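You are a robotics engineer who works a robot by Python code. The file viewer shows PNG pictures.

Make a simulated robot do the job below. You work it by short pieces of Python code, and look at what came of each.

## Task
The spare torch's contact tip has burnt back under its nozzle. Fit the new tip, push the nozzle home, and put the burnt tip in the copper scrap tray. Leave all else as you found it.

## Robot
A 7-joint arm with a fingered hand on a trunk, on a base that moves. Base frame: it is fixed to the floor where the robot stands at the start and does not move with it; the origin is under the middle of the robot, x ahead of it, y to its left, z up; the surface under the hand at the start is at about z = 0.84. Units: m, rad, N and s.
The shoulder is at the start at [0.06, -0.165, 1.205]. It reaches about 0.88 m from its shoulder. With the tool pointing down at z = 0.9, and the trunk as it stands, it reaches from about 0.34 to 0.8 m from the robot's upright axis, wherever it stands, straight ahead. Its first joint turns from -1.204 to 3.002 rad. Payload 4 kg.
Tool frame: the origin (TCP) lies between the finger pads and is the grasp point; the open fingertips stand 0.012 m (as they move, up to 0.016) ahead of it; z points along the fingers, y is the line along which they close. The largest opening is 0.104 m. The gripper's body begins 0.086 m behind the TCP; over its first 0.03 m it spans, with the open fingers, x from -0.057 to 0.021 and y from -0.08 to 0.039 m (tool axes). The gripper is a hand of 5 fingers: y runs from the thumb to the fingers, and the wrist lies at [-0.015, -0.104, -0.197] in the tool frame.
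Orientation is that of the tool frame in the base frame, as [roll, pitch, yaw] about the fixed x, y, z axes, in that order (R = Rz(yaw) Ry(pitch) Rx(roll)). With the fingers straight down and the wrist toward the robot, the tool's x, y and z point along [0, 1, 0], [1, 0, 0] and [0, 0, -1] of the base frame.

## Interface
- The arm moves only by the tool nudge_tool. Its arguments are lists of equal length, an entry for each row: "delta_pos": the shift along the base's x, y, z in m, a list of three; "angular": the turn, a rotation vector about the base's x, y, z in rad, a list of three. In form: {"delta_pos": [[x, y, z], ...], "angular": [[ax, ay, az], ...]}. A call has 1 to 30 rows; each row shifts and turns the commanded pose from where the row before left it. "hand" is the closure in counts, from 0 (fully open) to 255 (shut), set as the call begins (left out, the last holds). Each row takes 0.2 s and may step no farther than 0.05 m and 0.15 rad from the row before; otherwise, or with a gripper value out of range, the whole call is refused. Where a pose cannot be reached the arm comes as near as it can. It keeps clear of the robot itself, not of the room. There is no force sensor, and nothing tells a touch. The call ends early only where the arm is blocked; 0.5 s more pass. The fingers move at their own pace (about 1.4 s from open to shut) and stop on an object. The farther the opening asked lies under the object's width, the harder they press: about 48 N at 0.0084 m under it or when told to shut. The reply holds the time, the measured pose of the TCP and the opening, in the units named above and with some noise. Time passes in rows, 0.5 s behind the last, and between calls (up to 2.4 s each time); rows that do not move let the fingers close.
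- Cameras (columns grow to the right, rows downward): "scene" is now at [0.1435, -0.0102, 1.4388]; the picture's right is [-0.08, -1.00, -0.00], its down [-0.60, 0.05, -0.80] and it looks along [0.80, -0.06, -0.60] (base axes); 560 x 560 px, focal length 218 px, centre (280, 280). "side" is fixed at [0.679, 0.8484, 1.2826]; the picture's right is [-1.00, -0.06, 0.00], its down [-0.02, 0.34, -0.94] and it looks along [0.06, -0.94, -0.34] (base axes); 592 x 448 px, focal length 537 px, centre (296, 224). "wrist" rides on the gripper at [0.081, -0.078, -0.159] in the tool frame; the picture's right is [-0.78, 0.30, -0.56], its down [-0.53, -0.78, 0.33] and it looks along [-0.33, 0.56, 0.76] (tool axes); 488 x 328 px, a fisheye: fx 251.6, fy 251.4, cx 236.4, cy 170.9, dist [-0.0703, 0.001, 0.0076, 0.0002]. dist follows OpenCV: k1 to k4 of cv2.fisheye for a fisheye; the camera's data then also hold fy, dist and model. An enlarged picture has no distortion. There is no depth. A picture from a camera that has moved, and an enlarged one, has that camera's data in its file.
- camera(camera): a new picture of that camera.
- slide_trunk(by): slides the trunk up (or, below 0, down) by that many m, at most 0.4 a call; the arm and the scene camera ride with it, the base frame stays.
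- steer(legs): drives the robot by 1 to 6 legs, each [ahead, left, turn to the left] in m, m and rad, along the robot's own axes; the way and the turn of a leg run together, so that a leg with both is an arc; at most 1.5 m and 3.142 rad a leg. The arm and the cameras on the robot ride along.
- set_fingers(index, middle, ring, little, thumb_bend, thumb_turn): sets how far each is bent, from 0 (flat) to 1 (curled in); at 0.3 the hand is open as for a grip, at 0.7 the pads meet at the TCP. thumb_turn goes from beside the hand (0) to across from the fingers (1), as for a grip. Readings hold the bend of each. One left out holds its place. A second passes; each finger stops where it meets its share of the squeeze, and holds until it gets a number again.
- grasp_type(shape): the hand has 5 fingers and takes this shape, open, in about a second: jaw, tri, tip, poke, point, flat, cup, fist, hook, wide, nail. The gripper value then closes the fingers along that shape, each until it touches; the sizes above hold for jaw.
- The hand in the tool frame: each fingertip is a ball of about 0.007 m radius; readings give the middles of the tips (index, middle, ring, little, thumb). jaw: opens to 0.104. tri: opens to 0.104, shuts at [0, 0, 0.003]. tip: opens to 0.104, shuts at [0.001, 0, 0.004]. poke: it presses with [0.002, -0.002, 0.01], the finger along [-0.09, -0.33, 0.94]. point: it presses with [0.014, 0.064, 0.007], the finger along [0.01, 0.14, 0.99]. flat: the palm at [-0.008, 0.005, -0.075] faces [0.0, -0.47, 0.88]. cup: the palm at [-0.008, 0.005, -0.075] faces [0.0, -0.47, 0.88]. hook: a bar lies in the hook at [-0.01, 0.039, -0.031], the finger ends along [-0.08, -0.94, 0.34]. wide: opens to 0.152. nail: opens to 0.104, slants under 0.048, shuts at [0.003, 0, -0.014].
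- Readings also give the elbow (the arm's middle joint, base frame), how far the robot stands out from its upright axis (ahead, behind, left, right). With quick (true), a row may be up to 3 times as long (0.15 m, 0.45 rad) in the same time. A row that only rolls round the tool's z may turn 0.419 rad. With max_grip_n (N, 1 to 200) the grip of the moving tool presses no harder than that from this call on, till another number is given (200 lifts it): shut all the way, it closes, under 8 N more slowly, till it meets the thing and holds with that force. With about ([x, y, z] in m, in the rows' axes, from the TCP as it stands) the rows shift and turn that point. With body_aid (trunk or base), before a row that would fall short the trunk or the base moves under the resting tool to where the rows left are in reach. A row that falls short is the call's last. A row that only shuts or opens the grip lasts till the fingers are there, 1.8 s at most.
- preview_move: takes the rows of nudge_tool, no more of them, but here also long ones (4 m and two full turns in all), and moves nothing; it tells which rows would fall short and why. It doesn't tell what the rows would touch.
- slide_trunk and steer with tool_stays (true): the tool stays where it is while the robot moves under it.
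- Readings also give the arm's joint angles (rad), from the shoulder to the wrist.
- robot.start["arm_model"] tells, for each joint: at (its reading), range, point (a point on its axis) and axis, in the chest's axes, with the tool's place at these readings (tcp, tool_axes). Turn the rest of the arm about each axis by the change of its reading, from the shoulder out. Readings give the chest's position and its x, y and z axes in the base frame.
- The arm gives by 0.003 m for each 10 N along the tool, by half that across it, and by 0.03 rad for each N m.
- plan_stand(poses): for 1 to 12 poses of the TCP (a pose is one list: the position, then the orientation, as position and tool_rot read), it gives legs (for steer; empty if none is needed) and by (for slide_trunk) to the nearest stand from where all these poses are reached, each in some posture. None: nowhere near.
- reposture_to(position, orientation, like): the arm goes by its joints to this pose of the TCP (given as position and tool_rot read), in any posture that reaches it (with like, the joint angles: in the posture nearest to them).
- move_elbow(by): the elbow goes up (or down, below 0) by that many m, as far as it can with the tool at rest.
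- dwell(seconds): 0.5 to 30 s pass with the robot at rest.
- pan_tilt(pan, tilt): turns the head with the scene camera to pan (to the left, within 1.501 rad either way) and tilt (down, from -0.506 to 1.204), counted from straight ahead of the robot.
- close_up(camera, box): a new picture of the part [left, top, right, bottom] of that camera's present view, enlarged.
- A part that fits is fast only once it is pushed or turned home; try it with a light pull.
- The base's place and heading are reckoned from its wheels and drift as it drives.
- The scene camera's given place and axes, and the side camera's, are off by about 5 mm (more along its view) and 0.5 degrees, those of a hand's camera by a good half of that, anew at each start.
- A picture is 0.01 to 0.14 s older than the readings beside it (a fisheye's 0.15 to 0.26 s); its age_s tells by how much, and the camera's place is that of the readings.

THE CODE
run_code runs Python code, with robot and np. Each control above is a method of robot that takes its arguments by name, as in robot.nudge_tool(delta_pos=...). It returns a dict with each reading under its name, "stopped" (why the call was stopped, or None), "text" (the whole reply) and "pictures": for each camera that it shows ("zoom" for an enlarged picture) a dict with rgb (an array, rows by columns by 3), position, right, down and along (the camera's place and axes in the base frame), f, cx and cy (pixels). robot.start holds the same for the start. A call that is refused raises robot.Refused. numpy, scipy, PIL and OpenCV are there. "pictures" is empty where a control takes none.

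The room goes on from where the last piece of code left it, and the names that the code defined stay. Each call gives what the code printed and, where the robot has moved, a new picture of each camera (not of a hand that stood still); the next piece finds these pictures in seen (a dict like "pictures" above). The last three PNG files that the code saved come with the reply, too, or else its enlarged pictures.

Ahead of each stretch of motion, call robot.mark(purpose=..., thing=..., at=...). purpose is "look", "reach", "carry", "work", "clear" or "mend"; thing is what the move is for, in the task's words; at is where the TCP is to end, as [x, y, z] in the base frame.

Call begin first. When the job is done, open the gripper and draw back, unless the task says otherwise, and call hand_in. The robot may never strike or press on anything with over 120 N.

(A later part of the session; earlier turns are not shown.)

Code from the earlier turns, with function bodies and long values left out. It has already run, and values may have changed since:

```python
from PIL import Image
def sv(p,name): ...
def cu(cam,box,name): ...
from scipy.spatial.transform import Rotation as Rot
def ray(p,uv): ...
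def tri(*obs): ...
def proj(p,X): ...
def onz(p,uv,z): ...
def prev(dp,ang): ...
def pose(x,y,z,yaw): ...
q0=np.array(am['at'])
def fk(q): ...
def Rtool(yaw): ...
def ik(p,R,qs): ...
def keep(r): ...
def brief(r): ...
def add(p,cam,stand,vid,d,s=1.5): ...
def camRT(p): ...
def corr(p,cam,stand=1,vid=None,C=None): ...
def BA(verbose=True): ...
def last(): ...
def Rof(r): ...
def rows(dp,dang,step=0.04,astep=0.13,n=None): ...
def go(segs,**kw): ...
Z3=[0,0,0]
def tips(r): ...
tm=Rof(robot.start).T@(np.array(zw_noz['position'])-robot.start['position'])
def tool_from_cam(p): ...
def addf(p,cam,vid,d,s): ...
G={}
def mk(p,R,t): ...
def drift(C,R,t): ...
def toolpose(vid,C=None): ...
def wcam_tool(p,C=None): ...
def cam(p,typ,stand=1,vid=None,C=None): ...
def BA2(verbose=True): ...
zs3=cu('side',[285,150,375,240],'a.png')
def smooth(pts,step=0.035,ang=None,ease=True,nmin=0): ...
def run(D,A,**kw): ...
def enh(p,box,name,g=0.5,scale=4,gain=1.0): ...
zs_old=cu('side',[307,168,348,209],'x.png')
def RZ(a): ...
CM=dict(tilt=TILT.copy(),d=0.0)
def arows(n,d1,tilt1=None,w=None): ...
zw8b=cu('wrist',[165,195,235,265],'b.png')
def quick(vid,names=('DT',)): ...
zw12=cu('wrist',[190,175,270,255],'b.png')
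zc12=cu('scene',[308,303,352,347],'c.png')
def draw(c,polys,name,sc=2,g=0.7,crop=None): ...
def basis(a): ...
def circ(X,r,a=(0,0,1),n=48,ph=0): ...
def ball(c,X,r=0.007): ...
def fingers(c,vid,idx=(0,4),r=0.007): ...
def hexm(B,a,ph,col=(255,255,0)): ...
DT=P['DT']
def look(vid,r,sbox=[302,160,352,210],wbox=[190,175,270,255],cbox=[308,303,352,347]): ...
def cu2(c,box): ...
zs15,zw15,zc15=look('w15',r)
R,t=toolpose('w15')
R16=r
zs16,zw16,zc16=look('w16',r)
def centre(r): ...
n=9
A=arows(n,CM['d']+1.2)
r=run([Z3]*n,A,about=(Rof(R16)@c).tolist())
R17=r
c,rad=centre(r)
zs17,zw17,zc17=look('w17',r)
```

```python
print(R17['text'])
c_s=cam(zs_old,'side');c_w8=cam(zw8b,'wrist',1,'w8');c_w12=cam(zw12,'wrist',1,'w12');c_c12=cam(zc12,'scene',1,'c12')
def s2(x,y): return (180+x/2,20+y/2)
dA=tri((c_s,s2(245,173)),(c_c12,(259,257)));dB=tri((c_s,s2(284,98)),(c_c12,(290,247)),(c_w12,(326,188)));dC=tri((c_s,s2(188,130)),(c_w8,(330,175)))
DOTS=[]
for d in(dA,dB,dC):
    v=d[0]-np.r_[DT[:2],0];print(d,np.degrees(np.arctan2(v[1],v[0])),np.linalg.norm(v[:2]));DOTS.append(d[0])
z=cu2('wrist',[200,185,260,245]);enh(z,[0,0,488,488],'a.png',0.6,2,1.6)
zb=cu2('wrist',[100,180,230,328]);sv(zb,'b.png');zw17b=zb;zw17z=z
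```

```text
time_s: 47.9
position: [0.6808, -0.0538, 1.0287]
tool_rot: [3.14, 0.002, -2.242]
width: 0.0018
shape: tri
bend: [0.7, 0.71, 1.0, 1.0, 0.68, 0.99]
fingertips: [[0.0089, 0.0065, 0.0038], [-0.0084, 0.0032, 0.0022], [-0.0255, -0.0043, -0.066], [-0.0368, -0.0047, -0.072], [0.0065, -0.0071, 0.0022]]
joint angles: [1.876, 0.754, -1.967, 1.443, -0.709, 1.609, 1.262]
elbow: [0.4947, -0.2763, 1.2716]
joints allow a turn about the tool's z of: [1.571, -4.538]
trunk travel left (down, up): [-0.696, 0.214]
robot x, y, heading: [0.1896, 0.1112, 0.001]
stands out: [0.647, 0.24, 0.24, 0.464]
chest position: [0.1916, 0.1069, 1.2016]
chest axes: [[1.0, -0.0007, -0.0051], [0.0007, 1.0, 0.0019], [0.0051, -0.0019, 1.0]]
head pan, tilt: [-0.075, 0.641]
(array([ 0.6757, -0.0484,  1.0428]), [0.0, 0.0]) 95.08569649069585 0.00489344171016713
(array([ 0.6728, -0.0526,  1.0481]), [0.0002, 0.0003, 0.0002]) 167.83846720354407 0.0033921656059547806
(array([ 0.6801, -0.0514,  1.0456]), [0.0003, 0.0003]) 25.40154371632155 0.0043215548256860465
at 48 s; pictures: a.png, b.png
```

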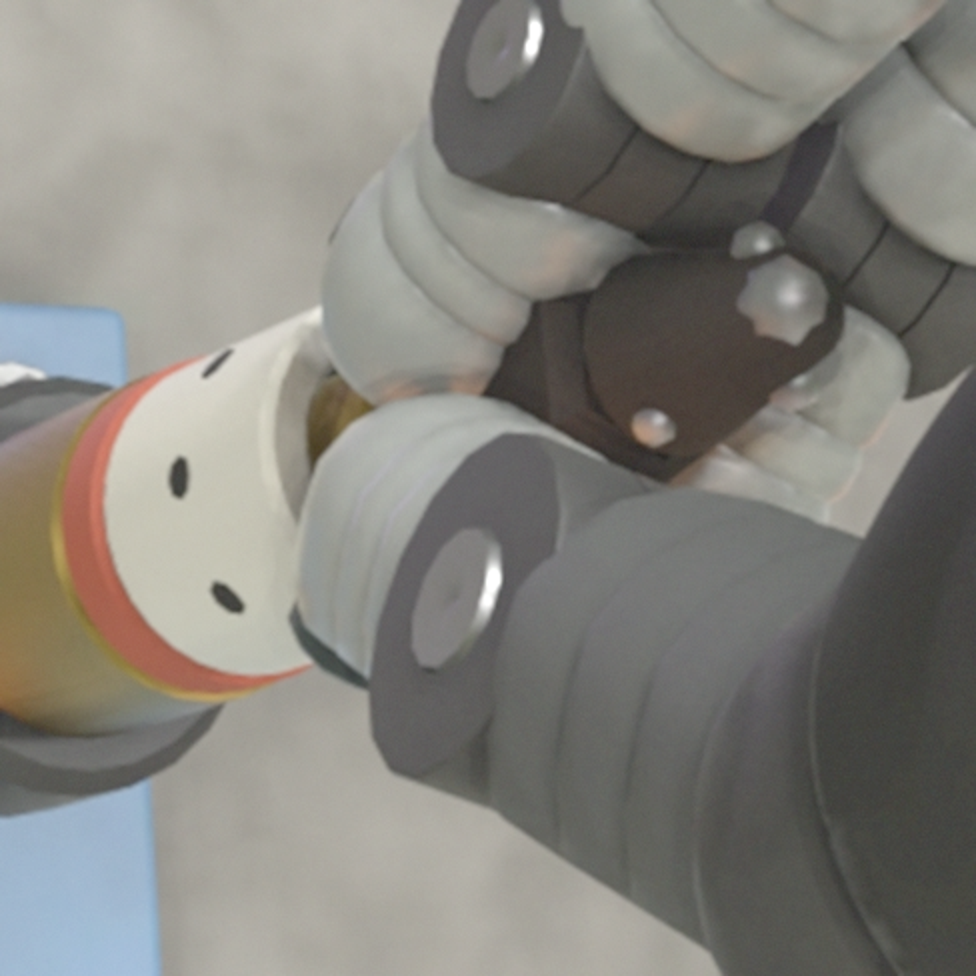

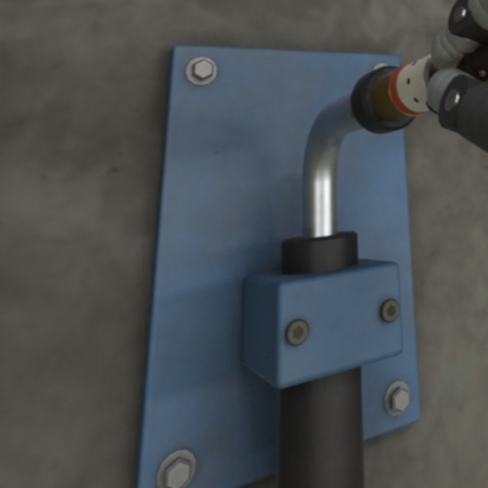

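```python
import re,ast
def cmdpos():
    r=robot.preview_move(delta_pos=[Z3],angular=[Z3])
    F=np.array(ast.literal_eval(re.search(r'\[\[.*\]\]',r['text']).group(0)))
    R=(RZ(CM['d'])*Rot.from_rotvec(CM['tilt'])).as_matrix()@Rtool(np.pi/2)
    return (F-np.array(last()['fingertips'])@R.T).mean(0)
print('cmd',cmdpos())
r=run([Z3],[Z3],hand=255,max_grip_n=34)
c,rad=centre(r);print(c,rad,np.array(r['position'])+Rof(r)@c)
n=6
A=arows(n,CM['d']+0.75)
r=run([[0.0002,0,0]]*n,A,about=(Rof(r)@np.array([0,0.001,0.003])).tolist());R18=r
c,rad=centre(r);print(c,rad,np.array(r['position'])+Rof(r)@c);print('cmd',cmdpos())
zs18,zw18,zc18=look('w18',r,wbox=[195,180,265,250])
enh(zw18,[0,0,488,488],'a.png',0.6,1,1.6);enh(zc18,[0,0,560,560],'b.png',0.6,1,1.6);enh(zs18,[0,0,592,448],'c.png',0.6,1,1.6)
```

```text
cmd [ 0.6771 -0.0565  1.0288]
stopped None
time_s 48.5
position [0.68, -0.0554, 1.0287]
tool_rot [3.138, 0.0, -2.242]
width 0.0001
bend [0.71, 0.74, 1.0, 1.0, 0.69, 1.0]
fingertips [[0.0096, 0.0045, 0.0033], [-0.0098, -0.0042, -0.0009], [-0.0242, -0.0026, -0.0651], [-0.0366, -0.006, -0.0702], [0.0042, -0.0047, 0.0013]]
joint angles [1.876, 0.754, -1.967, 1.44, -0.709, 1.614, 1.26]
[-0.0024  0.0054  0.0012] 0.012081293971200401 [ 0.6773 -0.0501  1.0275]
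stopped None
time_s 50.3
position [0.6794, -0.0522, 1.0295]
tool_rot [3.137, 0.003, -1.487]
width 0.0001
bend [0.69, 0.76, 1.0, 1.0, 0.75, 0.97]
fingertips [[0.0094, 0.0059, 0.0054], [-0.0097, -0.0112, -0.0055], [-0.0255, -0.0049, -0.0655], [-0.0366, -0.0046, -0.0712], [0.0103, 0.0007, -0.0008]]
joint angles [1.878, 0.571, -1.986, 1.388, -0.873, 1.899, 0.679]
[-0.0034  0.001  -0.0003] 0.01372397906919762 [ 0.6781 -0.0489  1.0298]
cmd [ 0.6782 -0.056   1.0289]
at 50 s; pictures: scene, wrist, side, a.png, b.png, c.png
```

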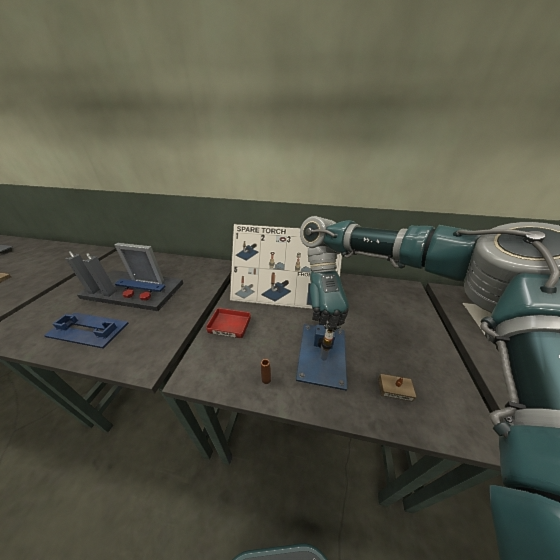

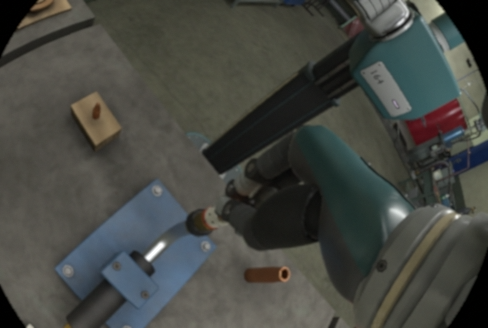

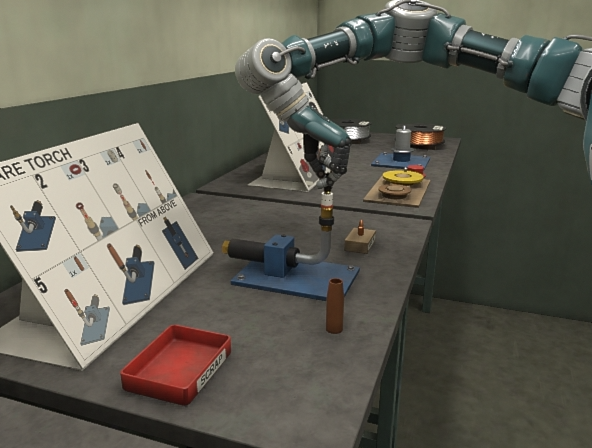

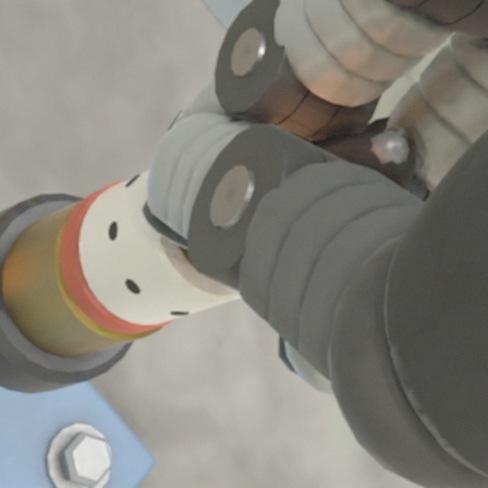

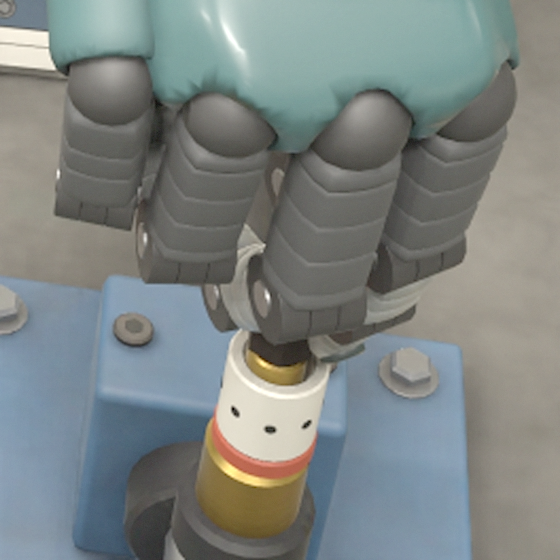

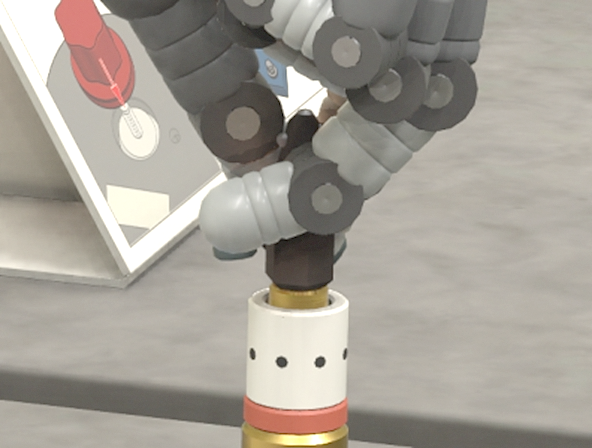

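```python
def toolcam(p): return wcam_tool(p)
def ftool(c,r,idx=(0,1,4),rad=0.007): return [(ball(c,np.array(r['fingertips'][i]),rad),(0,255,0)) for i in idx]
c=toolcam(zw16);draw(c,ftool(c,R16)+hexm([-0.0013,0.0014,0.0115],[0,0,-1],0),'a.png')
c=toolcam(zw17z);draw(c,ftool(c,R17)+hexm([0.001,0.0009,0.0115],[0,0,-1],0),'b.png')
c=cam(zs3,'side');draw(c,fingers(c,'w3',(0,1,4)),'c.png',3,crop=[150,150,420,300])
```

```text
at 50 s; pictures: a.png, b.png, c.png
```

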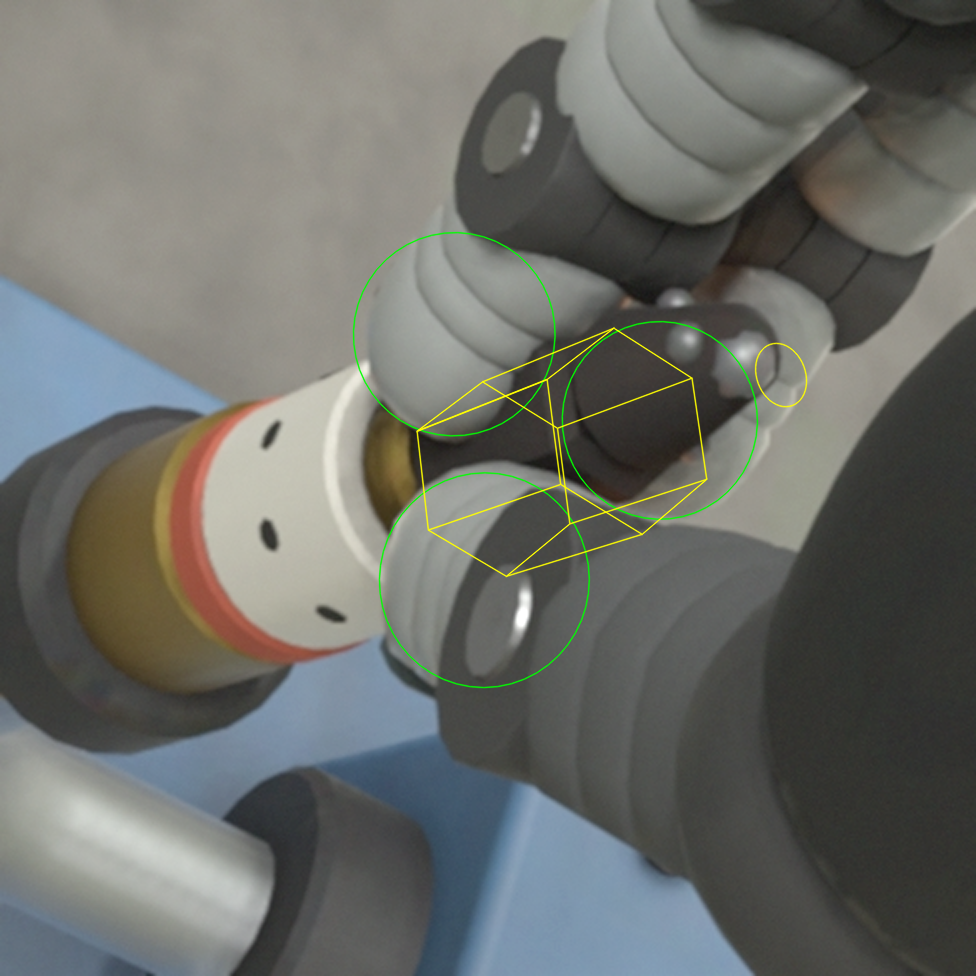

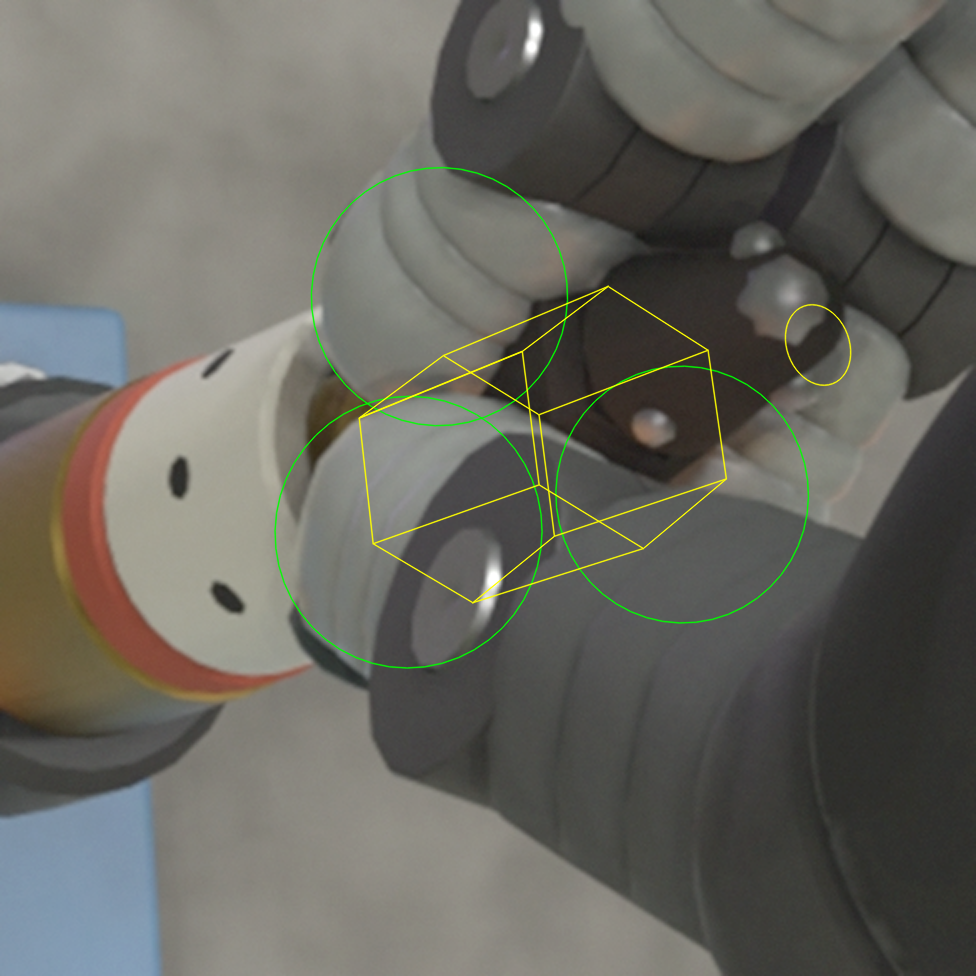

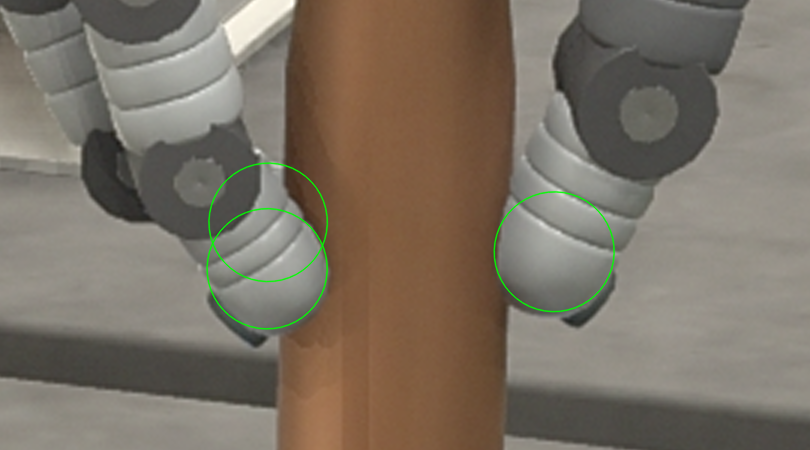

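```python
robot.mark(purpose='mend',thing='burnt tip',at=[0.678,-0.055,1.029])
r=run([Z3],[Z3],hand=165)
r=keep(robot.dwell(seconds=0.6));brief(r);R19=r
zs19,zw19,zc19=look('w19',r,wbox=[195,180,265,250])
enh(zw19,[0,0,488,488],'a.png',0.6,2,1.6)
z=cu2('side',[130,133,170,173]);sv(z,'b.png')
z=cu2('side',[280,140,330,195]);sv(z,'c.png')
```

```text
stopped None
time_s 51.7
position [0.6778, -0.0539, 1.0304]
tool_rot [3.138, 0.002, -1.493]
width 0.0382
bend [0.56, 0.56, 0.95, 0.96, 0.55, 1.0]
fingertips [[0.0088, 0.0252, 0.004], [-0.0093, 0.0252, 0.0048], [-0.025, -0.0066, -0.0543], [-0.0362, -0.0078, -0.0616], [-0.0002, -0.0258, 0.0036]]
joint angles [1.878, 0.571, -1.988, 1.382, -0.873, 1.901, 0.681]
stopped None
time_s 52.3
position [0.6779, -0.0538, 1.0305]
tool_rot [3.138, 0.002, -1.493]
width 0.0373
bend [0.56, 0.56, 0.95, 0.96, 0.55, 1.0]
fingertips [[0.0088, 0.0252, 0.004], [-0.0092, 0.0258, 0.0038], [-0.025, -0.0066, -0.0543], [-0.0362, -0.0078, -0.0616], [-0.0002, -0.0258, 0.0036]]
joint angles [1.878, 0.571, -1.988, 1.382, -0.873, 1.901, 0.681]
at 52 s; pictures: scene, wrist, side, a.png, b.png, c.png
```

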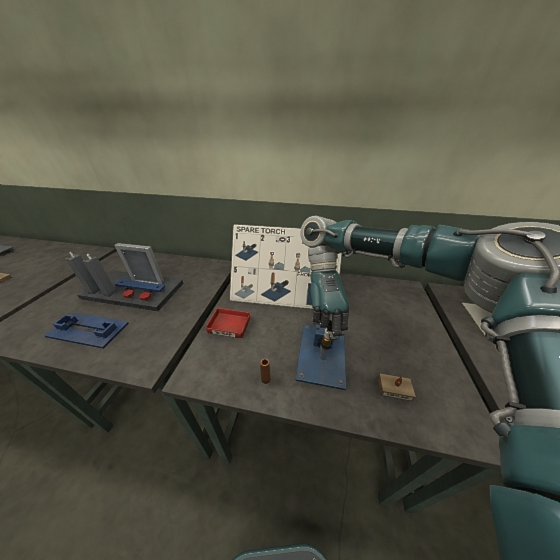

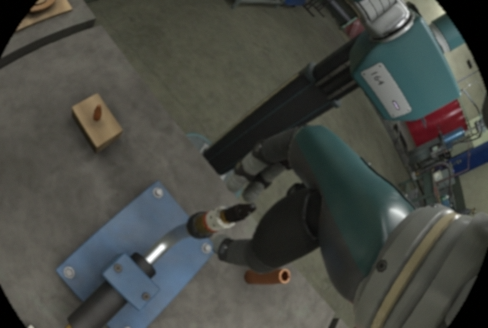

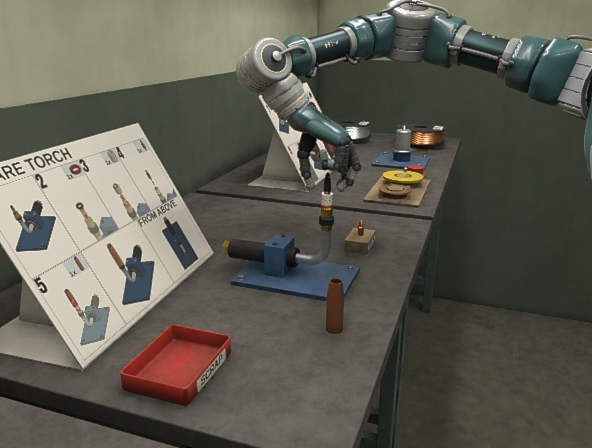

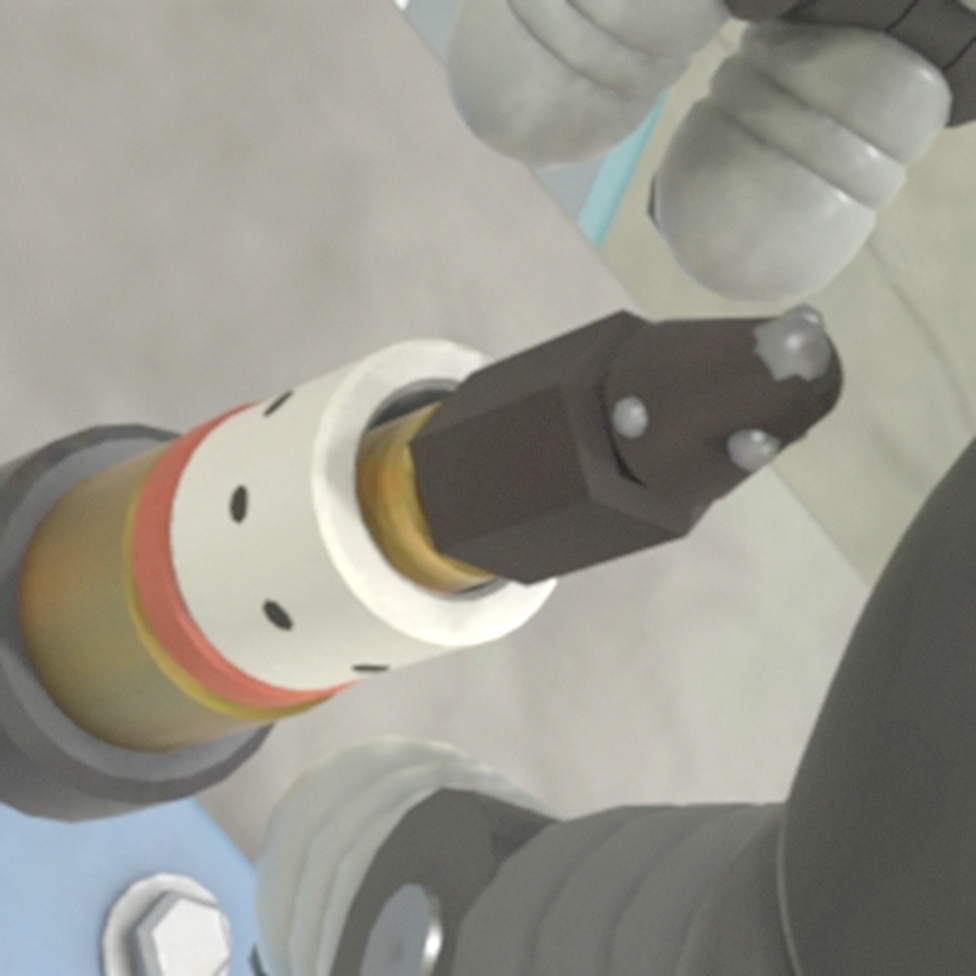

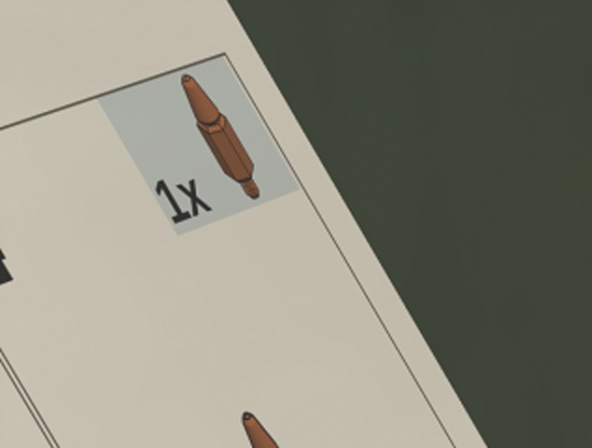

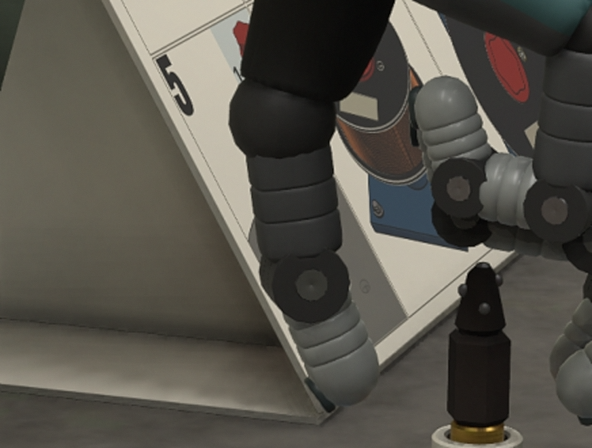

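```python
def oldview(): return cu2('side',[307,168,348,209])
def sbs(ps,box,name,g=0.7,gain=3,sc=2):
    ims=[(np.clip(np.asarray(p['rgb']).astype(float)[box[1]:box[3],box[0]:box[2]]/255*gain,0,1)**g*255).astype(np.uint8) for p in ps]
    I=Image.fromarray(np.hstack(ims));I.resize((I.width*sc,I.height*sc),Image.BICUBIC).save(name)
o2=oldview();sbs([zs_old,o2],[220,30,380,330],'a.png',sc=3)
z=cu2('side',[142,143,162,158]);sv(z,'b.png')
z=cu2('wrist',[70,85,130,145]);sv(z,'c.png')
```

```text
at 52 s; pictures: a.png, b.png, c.png
```

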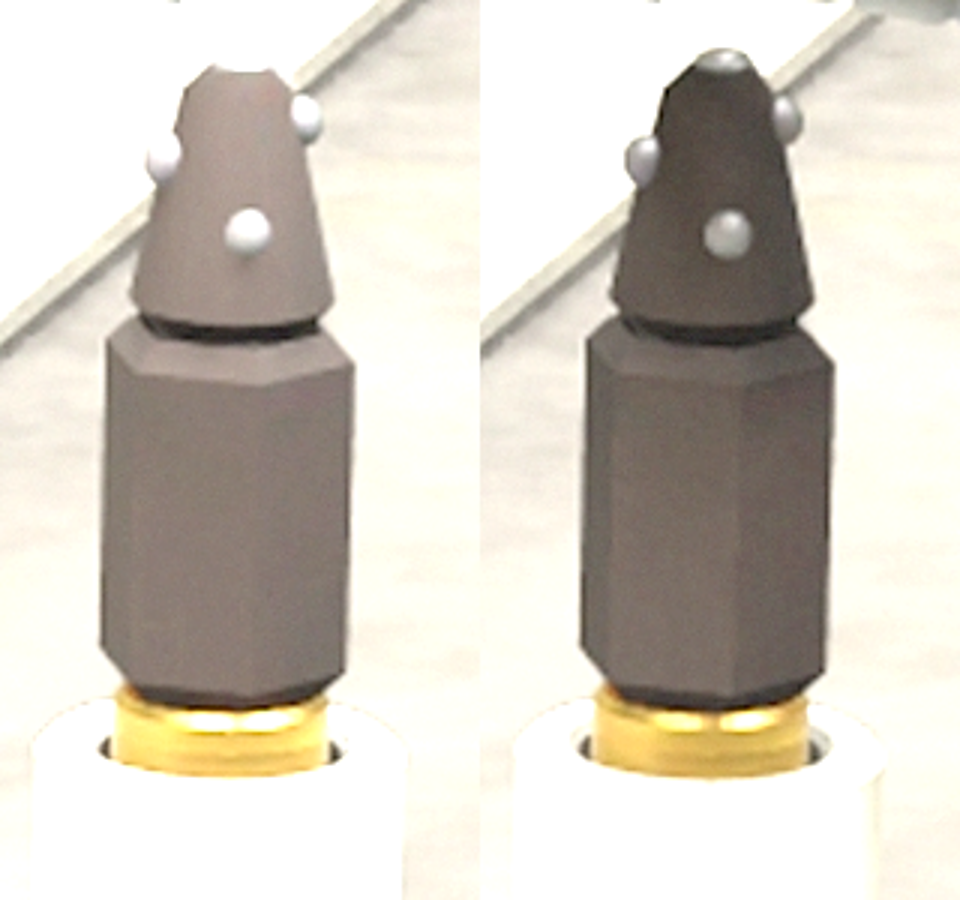

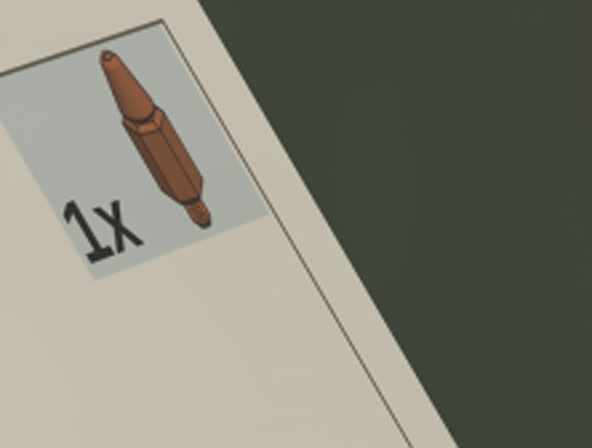

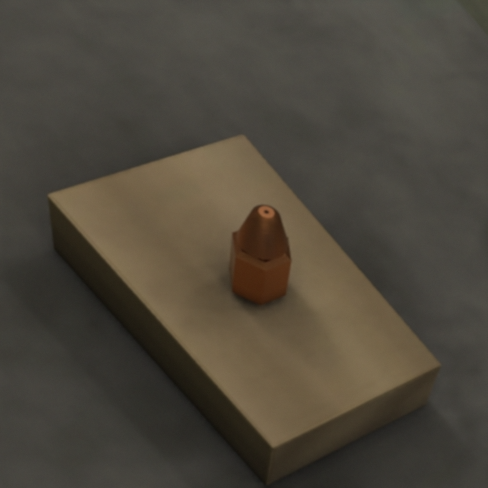

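```python
print(R19['text'])
CH=np.array([0.1885,0.1065,1.2016])
def Rside(beta,alpha=np.pi/2,up=1):
    # tool z points to azimuth beta, tilted alpha from straight down; tool x up (up=1) or down
    hz=np.array([np.cos(beta),np.sin(beta),0]);z=np.sin(alpha)*hz-np.cos(alpha)*np.array([0,0,1.])
    x=up*(np.cos(alpha)*hz+np.sin(alpha)*np.array([0,0,1.]));return np.array([x,np.cross(z,x),z]).T
qn=np.array(R19['joint angles']);tp=np.array([0.6763,-0.0533,1.026])
for up in (1,-1):
  for al in (90,65):
    print('up',up,'alpha',al)
    for b in range(-180,181,30):
        best=None
        for qs in (qn,q0,np.array([0.3,0.3,0,1.8,0,0,0]),np.array([0.5,0.8,-0.5,1.8,0,0.5,-1.5]),np.array([0.5,0.8,-0.5,1.8,-1,0.5,1.5])):
            q,e=ik(tp-CH,Rside(np.radians(b),np.radians(al),up),qs)
            if e<0.005 and (best is None or np.abs(q-qn).sum()<np.abs(best-qn).sum()):best=q
        if best is not None: print(b,best.round(2),(fk(best)[1][3]+CH).round(2),(fk(best)[1][5]+CH).round(2))
```

```text
time_s: 52.3
position: [0.6779, -0.0538, 1.0305]
tool_rot: [3.138, 0.002, -1.493]
width: 0.0373
shape: tri
bend: [0.56, 0.56, 0.95, 0.96, 0.55, 1.0]
fingertips: [[0.0088, 0.0252, 0.004], [-0.0092, 0.0258, 0.0038], [-0.025, -0.0066, -0.0543], [-0.0362, -0.0078, -0.0616], [-0.0002, -0.0258, 0.0036]]
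joint angles: [1.878, 0.571, -1.988, 1.382, -0.873, 1.901, 0.681]
elbow: [0.5295, -0.2257, 1.2831]
trunk travel left (down, up): [-0.696, 0.214]
robot x, y, heading: [0.1895, 0.1111, -0.0]
stands out: [0.66, 0.24, 0.24, 0.416]
chest position: [0.1898, 0.106, 1.2002]
chest axes: [[1.0, -0.001, -0.003], [0.001, 1.0, 0.0023], [0.003, -0.0023, 1.0]]
head pan, tilt: [-0.075, 0.641]
up 1 alpha 90
-30 [ 0.02 -0.35 -0.35  1.91  1.3   1.4  -0.47] [0.27 0.07 0.89] [0.56 0.14 1.01]
0 [-0.26 -0.34 -0.21  2.25 -1.41 -0.73  2.42] [0.18 0.06 0.89] [0.48 0.05 1.01]
30 [-0.3   0.18 -0.06  2.38 -0.43 -0.58  2.1 ] [ 0.17 -0.12  0.88] [ 0.45 -0.06  1.01]
60 [-0.29  0.89 -0.06  2.22 -0.04 -0.16  2.42] [ 0.2  -0.32  0.99] [ 0.49 -0.17  1.01]
90 [ 1.48  1.34 -2.08  1.87 -2.37 -0.65 -1.09] [ 0.34 -0.38  1.18] [ 0.57 -0.25  1.01]
120 [ 1.63  1.03 -2.29  1.42  0.44  1.22  2.44] [ 0.43 -0.34  1.2 ] [ 0.68 -0.28  1.01]
150 [ 1.48  0.69 -2.16  0.91  0.24  1.8   2.59] [ 0.52 -0.26  1.17] [ 0.79 -0.24  1.01]
up 1 alpha 65
-60 [ 1.97 -0.01 -2.47  1.59 -1.25  1.96  1.1 ] [ 0.56 -0.04  1.32] [0.67 0.16 1.1 ]
-30 [ 1.98  0.16 -2.37  2.01 -1.73  1.96  1.08] [ 0.56 -0.09  1.33] [0.57 0.13 1.1 ]
0 [ 1.96  0.43 -2.4   2.36 -2.39  1.96  0.83] [ 0.54 -0.18  1.31] [0.49 0.05 1.1 ]
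60 [-0.12  0.7   0.12  2.36 -2.43  0.89 -1.7 ] [ 0.24 -0.28  0.94] [ 0.49 -0.16  1.1 ]
90 [ 1.55  1.44 -1.89  2.01 -0.33  0.28  2.95] [ 0.31 -0.39  1.2 ] [ 0.57 -0.24  1.1 ]
120 [ 1.94  1.08 -2.42  1.58  0.13  0.94  2.47] [ 0.41 -0.35  1.25] [ 0.68 -0.27  1.1 ]
150 [ 1.73  0.78 -2.26  1.13  0.02  1.53  2.39] [ 0.5  -0.28  1.23] [ 0.78 -0.24  1.1 ]
up -1 alpha 90
-120 [ 0.48 -0.29 -0.36  1.46 -1.78 -1.84 -0.45] [0.41 0.05 0.92] [0.68 0.17 1.04]
-90 [ 0.15 -0.27 -0.43  1.91 -1.62 -1.33 -0.6 ] [0.31 0.04 0.88] [0.57 0.14 1.04]
-60 [ 0.15  0.31 -0.69  2.27 -1.02 -1.36 -0.59] [ 0.31 -0.15  0.88] [0.49 0.07 1.04]
-30 [ 1.19  1.09 -1.88  2.45 -0.68 -1.35  0.26] [ 0.4  -0.35  1.13] [ 0.45 -0.05  1.04]
0 [ 0.09  1.36 -0.63  2.32 -1.27 -0.33  0.77] [ 0.27 -0.39  1.12] [ 0.48 -0.16  1.04]
30 [ 1.4   1.42 -1.91  1.97  0.37  0.71 -0.74] [ 0.31 -0.39  1.18] [ 0.56 -0.24  1.04]
60 [ 1.34  1.19 -1.76  1.53  0.02  1.34 -0.41] [ 0.39 -0.36  1.17] [ 0.67 -0.28  1.04]
up -1 alpha 65
-120 [ 1.99  0.09 -2.37  1.64 -1.64  1.96 -1.74] [ 0.56 -0.07  1.33] [0.67 0.15 1.12]
-90 [ 1.96  0.29 -2.25  2.04 -2.14  1.96 -1.86] [ 0.56 -0.14  1.32] [0.57 0.12 1.12]
-60 [ 1.74  0.67 -2.07  2.38 -2.81  1.86 -2.34] [ 0.52 -0.25  1.24] [0.5  0.04 1.12]
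0 [-0.02  0.93 -0.    2.36 -2.04  0.77  1.82] [ 0.26 -0.33  1.  ] [ 0.5  -0.16  1.12]
30 [ 1.66  1.43 -1.93  2.02 -0.36  0.59  0.35] [ 0.31 -0.39  1.2 ] [ 0.58 -0.23  1.12]
60 [ 1.58  1.19 -1.82  1.62 -0.3   1.26  0.12] [ 0.39 -0.36  1.2 ] [ 0.68 -0.25  1.12]
90 [ 1.51  0.88 -1.72  1.2  -0.39  1.84 -0.05] [ 0.48 -0.31  1.19] [ 0.78 -0.23  1.12]
at 52 s; pictures: none, as the robot has not moved
```

```python
def Rcur(): return (RZ(CM['d'])*Rot.from_rotvec(CM['tilt'])).as_matrix()@Rtool(np.pi/2)
b0=CM['d']+np.pi/2+np.pi+2*np.pi*0;b0=(b0+np.pi)%(2*np.pi)-np.pi
print(np.degrees(b0),np.abs(Rside(b0,0,-1)-Rcur()).max())
def orows(Rs): return [Rot.from_matrix(Rs[i+1]@Rs[i].T).as_rotvec().tolist() for i in range(len(Rs)-1)]
for al in (65,75,85):
  for bt in (-17,43):
    n=14
    Rs=[Rside(b0+(np.radians(bt)-b0)*u,np.radians(al)*u,-1) for u in np.linspace(0,1,n+1)]
    Rs+=[Rside(np.radians(b),np.radians(al),-1) for b in np.arange(bt+10,bt+131,10)]
    A=orows(Rs);D=[Z3]*len(A)
    print(al,bt,prev(D,A).split('\n')[0][:200])
    q=qn.copy();out=[]
    for k,Rr in enumerate(Rs):
        q,e=ik(tp-CH,Rr,q)
        if k>=n and (k-n)%3==0: print('    ',bt+(k-n)*10,q.round(2),round(e,3),(fk(q)[1][3]+CH).round(2),'cam',(tp+Rr@tm).round(3))
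```

```text
94.67491468996812 1.2246467991473532e-16
65 -17 would fall short: row 27 (row 27: joint 6 at its end (1 is at the shoulder); short by 0.0 m and 0.157 rad; no clear posture reaches the last pose from here; it does with the base 0.1 m ahead and 0.0 t
     -17 [ 0.3   1.17 -0.52  2.46 -2.81  0.8   2.76] 0.045 [ 0.3  -0.37  1.07] cam [ 0.483 -0.076  1.021]
     13 [ 0.11  1.33 -0.26  2.23 -1.33  0.44  1.29] 0.0 [ 0.27 -0.38  1.12] cam [ 0.52  -0.169  1.021]
     43 [ 0.37  1.05 -0.26  1.85 -0.94  1.2   0.72] 0.0 [ 0.33 -0.35  1.05] cam [ 0.599 -0.232  1.021]
     73 [ 0.74  0.82 -0.46  1.43 -0.89  1.84  0.5 ] 0.0 [ 0.42 -0.3   1.04] cam [ 0.699 -0.247  1.021]
     103 [ 1.85  0.58 -2.52  1.06 -0.05  1.96 -0.52] 0.04 [ 0.53 -0.23  1.27] cam [ 0.792 -0.209  1.021]
65 43 would fall short: row 21, 22, 23, 24, 25, 26, 27 (row 21: joint 6 at its end (1 is at the shoulder); short by 0.001 m and 0.157 rad; no clear posture reaches the last pose from here; it does with the 
     43 [ 1.53  1.35 -1.77  1.85 -0.34  0.9   0.26] 0.0 [ 0.34 -0.38  1.2 ] cam [ 0.599 -0.232  1.021]
     73 [ 1.53  1.06 -1.75  1.43 -0.33  1.52  0.06] 0.0 [ 0.43 -0.34  1.19] cam [ 0.699 -0.247  1.021]
     103 [ 1.85  0.58 -2.52  1.06 -0.05  1.96 -0.52] 0.04 [ 0.53 -0.23  1.27] cam [ 0.792 -0.209  1.021]
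     133 [ 1.92  0.46 -2.52  1.14 -0.35  1.96 -0.8 ] 0.525 [ 0.54 -0.19  1.29] cam [ 0.855 -0.13   1.021]
     163 [ 1.96  0.28 -2.52  1.2  -0.73  1.96 -1.19] 0.68 [ 0.56 -0.14  1.31] cam [ 0.87  -0.031  1.021]
75 -17 would fall short: row 26, 27 (row 26: joint 6 at its end (1 is at the shoulder); short by 0.0 m and 0.07 rad; no clear posture reaches the last pose from here; it does with the base 0.1 m ahead and 0.
     -17 [-0.07  0.75 -0.14  2.46 -2.81  0.77  2.2 ] 0.056 [ 0.25 -0.29  0.95] cam [ 0.486 -0.077  0.991]
     13 [ 1.22  1.51 -1.62  2.23 -2.81 -0.15  2.68] 0.003 [ 0.28 -0.39  1.19] cam [ 0.524 -0.169  0.991]
     43 [ 1.98  1.21 -2.52  1.81 -2.81 -0.93  2.67] 0.216 [ 0.37 -0.37  1.24] cam [ 0.602 -0.23   0.991]
     73 [ 1.82  0.84 -2.52  1.29 -2.81 -1.64  2.65] 0.354 [ 0.48 -0.3   1.24] cam [ 0.7   -0.243  0.991]
     103 [ 1.73  0.62 -2.52  1.04 -2.81 -1.96  2.61] 0.71 [ 0.53 -0.24  1.23] cam [ 0.792 -0.206  0.991]
75 43 would fall short: row 20, 21, 22, 23, 24, 25, 26, 27 (row 20: joint 6 at its end (1 is at the shoulder); short by 0.001 m and 0.07 rad; no clear posture reaches the last pose from here; it does with t
     43 [ 1.41  1.37 -1.73  1.84 -0.15  0.89 -0.05] 0.0 [ 0.33 -0.38  1.19] cam [ 0.602 -0.23   0.991]
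     73 [ 1.45  1.07 -1.73  1.4  -0.22  1.54 -0.11] 0.0 [ 0.42 -0.34  1.18] cam [ 0.7   -0.243  0.991]
     103 [ 1.8   0.64 -2.45  1.08 -0.    1.96 -0.58] 0.165 [ 0.52 -0.25  1.25] cam [ 0.792 -0.206  0.991]
     133 [ 1.89  0.49 -2.52  1.15 -0.28  1.96 -0.87] 0.718 [ 0.54 -0.21  1.28] cam [ 0.853 -0.128  0.991]
     163 [ 1.94  0.29 -2.52  1.21 -0.71  1.96 -1.27] 0.93 [ 0.56 -0.14  1.31] cam [ 0.866 -0.03   0.991]
85 -17 would fall short: row 12, 26, 27 (row 12: the arm can't take that pose from this posture; short by 0.001 m and 0.157 rad; no clear posture reaches the last pose from here; it does with the base 0.071 
     -17 [-0.2   0.51 -0.05  2.45 -2.81  0.63  1.84] 0.0 [ 0.21 -0.22  0.91] cam [ 0.495 -0.079  0.961]
     13 [ 0.07  1.42 -0.51  2.21 -2.65 -0.23  2.3 ] 0.0 [ 0.27 -0.39  1.14] cam [ 0.532 -0.167  0.961]
     43 [ 1.95  1.26 -2.49  1.81 -2.81 -0.97  2.54] 0.0 [ 0.36 -0.38  1.23] cam [ 0.608 -0.224  0.961]
     73 [ 1.8   0.87 -2.52  1.32 -2.81 -1.65  2.52] 0.118 [ 0.47 -0.31  1.24] cam [ 0.702 -0.235  0.961]
     103 [ 1.72  0.65 -2.52  1.08 -2.81 -1.96  2.5 ] 0.575 [ 0.52 -0.25  1.23] cam [ 0.79  -0.197  0.961]
85 43 would fall short: row 20, 21, 22, 23, 24, 25, 26, 27 (row 20: joint 6 at its end (1 is at the shoulder); short by 0.001 m and 0.157 rad; no clear posture reaches the last pose from here; it does with 
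     43 [ 1.29  1.36 -1.69  1.81  0.04  0.93 -0.35] 0.0 [ 0.33 -0.38  1.18] cam [ 0.608 -0.224  0.961]
     73 [ 1.37  1.06 -1.71  1.35 -0.11  1.59 -0.28] 0.0 [ 0.42 -0.34  1.16] cam [ 0.702 -0.235  0.961]
     103 [ 1.69  0.72 -2.28  1.1  -0.    1.96 -0.58] 0.294 [ 0.51 -0.27  1.22] cam [ 0.79  -0.197  0.961]
     133 [ 1.86  0.52 -2.52  1.16 -0.21  1.96 -0.92] 0.912 [ 0.54 -0.21  1.27] cam [ 0.847 -0.121  0.961]
     163 [ 1.92  0.3  -2.52  1.22 -0.69  1.96 -1.35] 1.181 [ 0.56 -0.15  1.3 ] cam [ 0.858 -0.027  0.961]
at 52 s; pictures: scene, wrist, side
```

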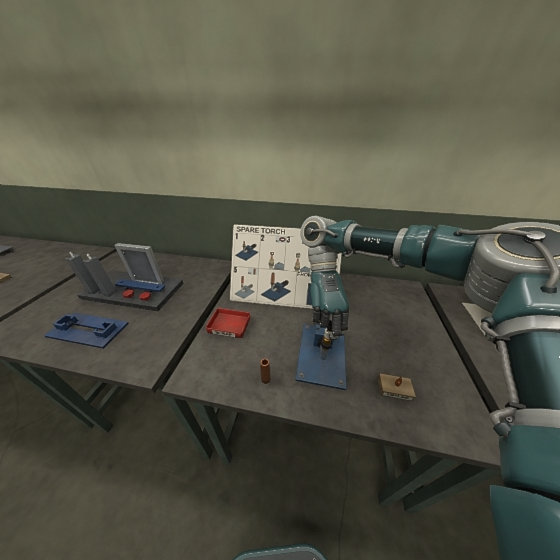

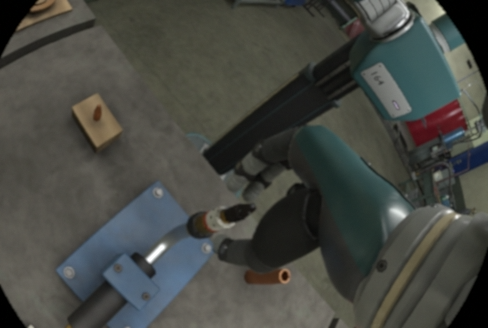

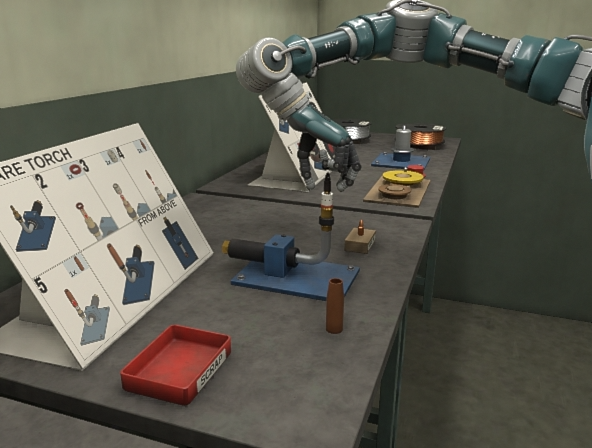

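```python
robot.mark(purpose='mend',thing='burnt tip',at=[0.674,-0.055,1.027])
r=run([[0,0,0.018],[0,0,0.020]],[Z3]*2)
r=keep(robot.grasp_type(shape='tip'))
pc=cmdpos();print(pc)
AL=np.radians(75);BT=np.radians(42)
PIN=np.array([0.001,0,0.003])
Rg=Rside(BT,AL,-1);pg=np.array([0.6763,-0.0533,1.0265])-Rg@PIN
n=14;us=np.linspace(0,1,n+1);us=0.6*us+0.4*(3*us**2-2*us**3)
Rs=[Rside(b0+(BT-b0)*u,AL*u,-1) for u in us]
Ps=np.array([np.r_[pc[:2]+(pg[:2]-pc[:2])*u,pc[2]+(pg[2]-pc[2])*(u**2)] for u in us])
A=orows(Rs)+[Z3]*3;D=np.diff(Ps,axis=0).tolist()+[Z3]*3
print(prev(D,A))
r=run(D,A,hand=165);R20=r;RC=Rg
print(pg)
zs20,zw20,zc20=look('w20',r,wbox=[190,170,280,260])
G['views']['w20']=np.zeros(6)
for nm,c in(('a.png',cam(zs20,'side')),('b.png',cam(zw20,'wrist',1,'w20')),('c.png',cam(zc20,'scene'))):
    draw(c,fingers(c,'w20')+[(circ(DT,0.0097),(255,0,0))]+hexm(DT+[0,0,0.004],[0,0,1],np.radians(43)),nm)
```

```text
stopped None
time_s 53.2
position [0.679, -0.0554, 1.0682]
tool_rot [3.138, 0.002, -1.493]
width 0.0373
bend [0.56, 0.56, 0.95, 0.96, 0.55, 1.0]
fingertips [[0.008, 0.0245, 0.0036], [-0.0092, 0.0258, 0.0038], [-0.025, -0.0066, -0.0543], [-0.0362, -0.0078, -0.0616], [-0.0002, -0.0258, 0.0036]]
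joint angles [1.967, 0.555, -2.03, 1.363, -0.803, 1.939, 0.667]
[ 0.679  -0.0556  1.0677]
every row is in reach
fingertips at the last pose, as now bent (base frame): [[0.638, -0.012, 1.027], [0.644, -0.088, 1.049], [0.644, -0.092, 1.066], [0.641, -0.096, 1.079], [0.715, -0.099, 1.027]]
stopped None
time_s 58.7
position [0.6742, -0.0566, 1.0278]
tool_rot [3.133, 1.306, -2.42]
width 0.0357
bend [0.55, 0.93, 0.95, 0.96, 0.56, 1.0]
fingertips [[-0.0003, 0.026, 0.0038], [-0.0091, -0.0044, -0.0473], [-0.025, -0.0066, -0.0543], [-0.0362, -0.008, -0.0611], [0.0, -0.0269, 0.0029]]
joint angles [1.482, 1.388, -1.794, 1.88, -0.147, 0.857, -0.04]
[ 0.6743 -0.0551  1.0282]
at 59 s; pictures: scene, wrist, side, a.png, b.png, c.png
```

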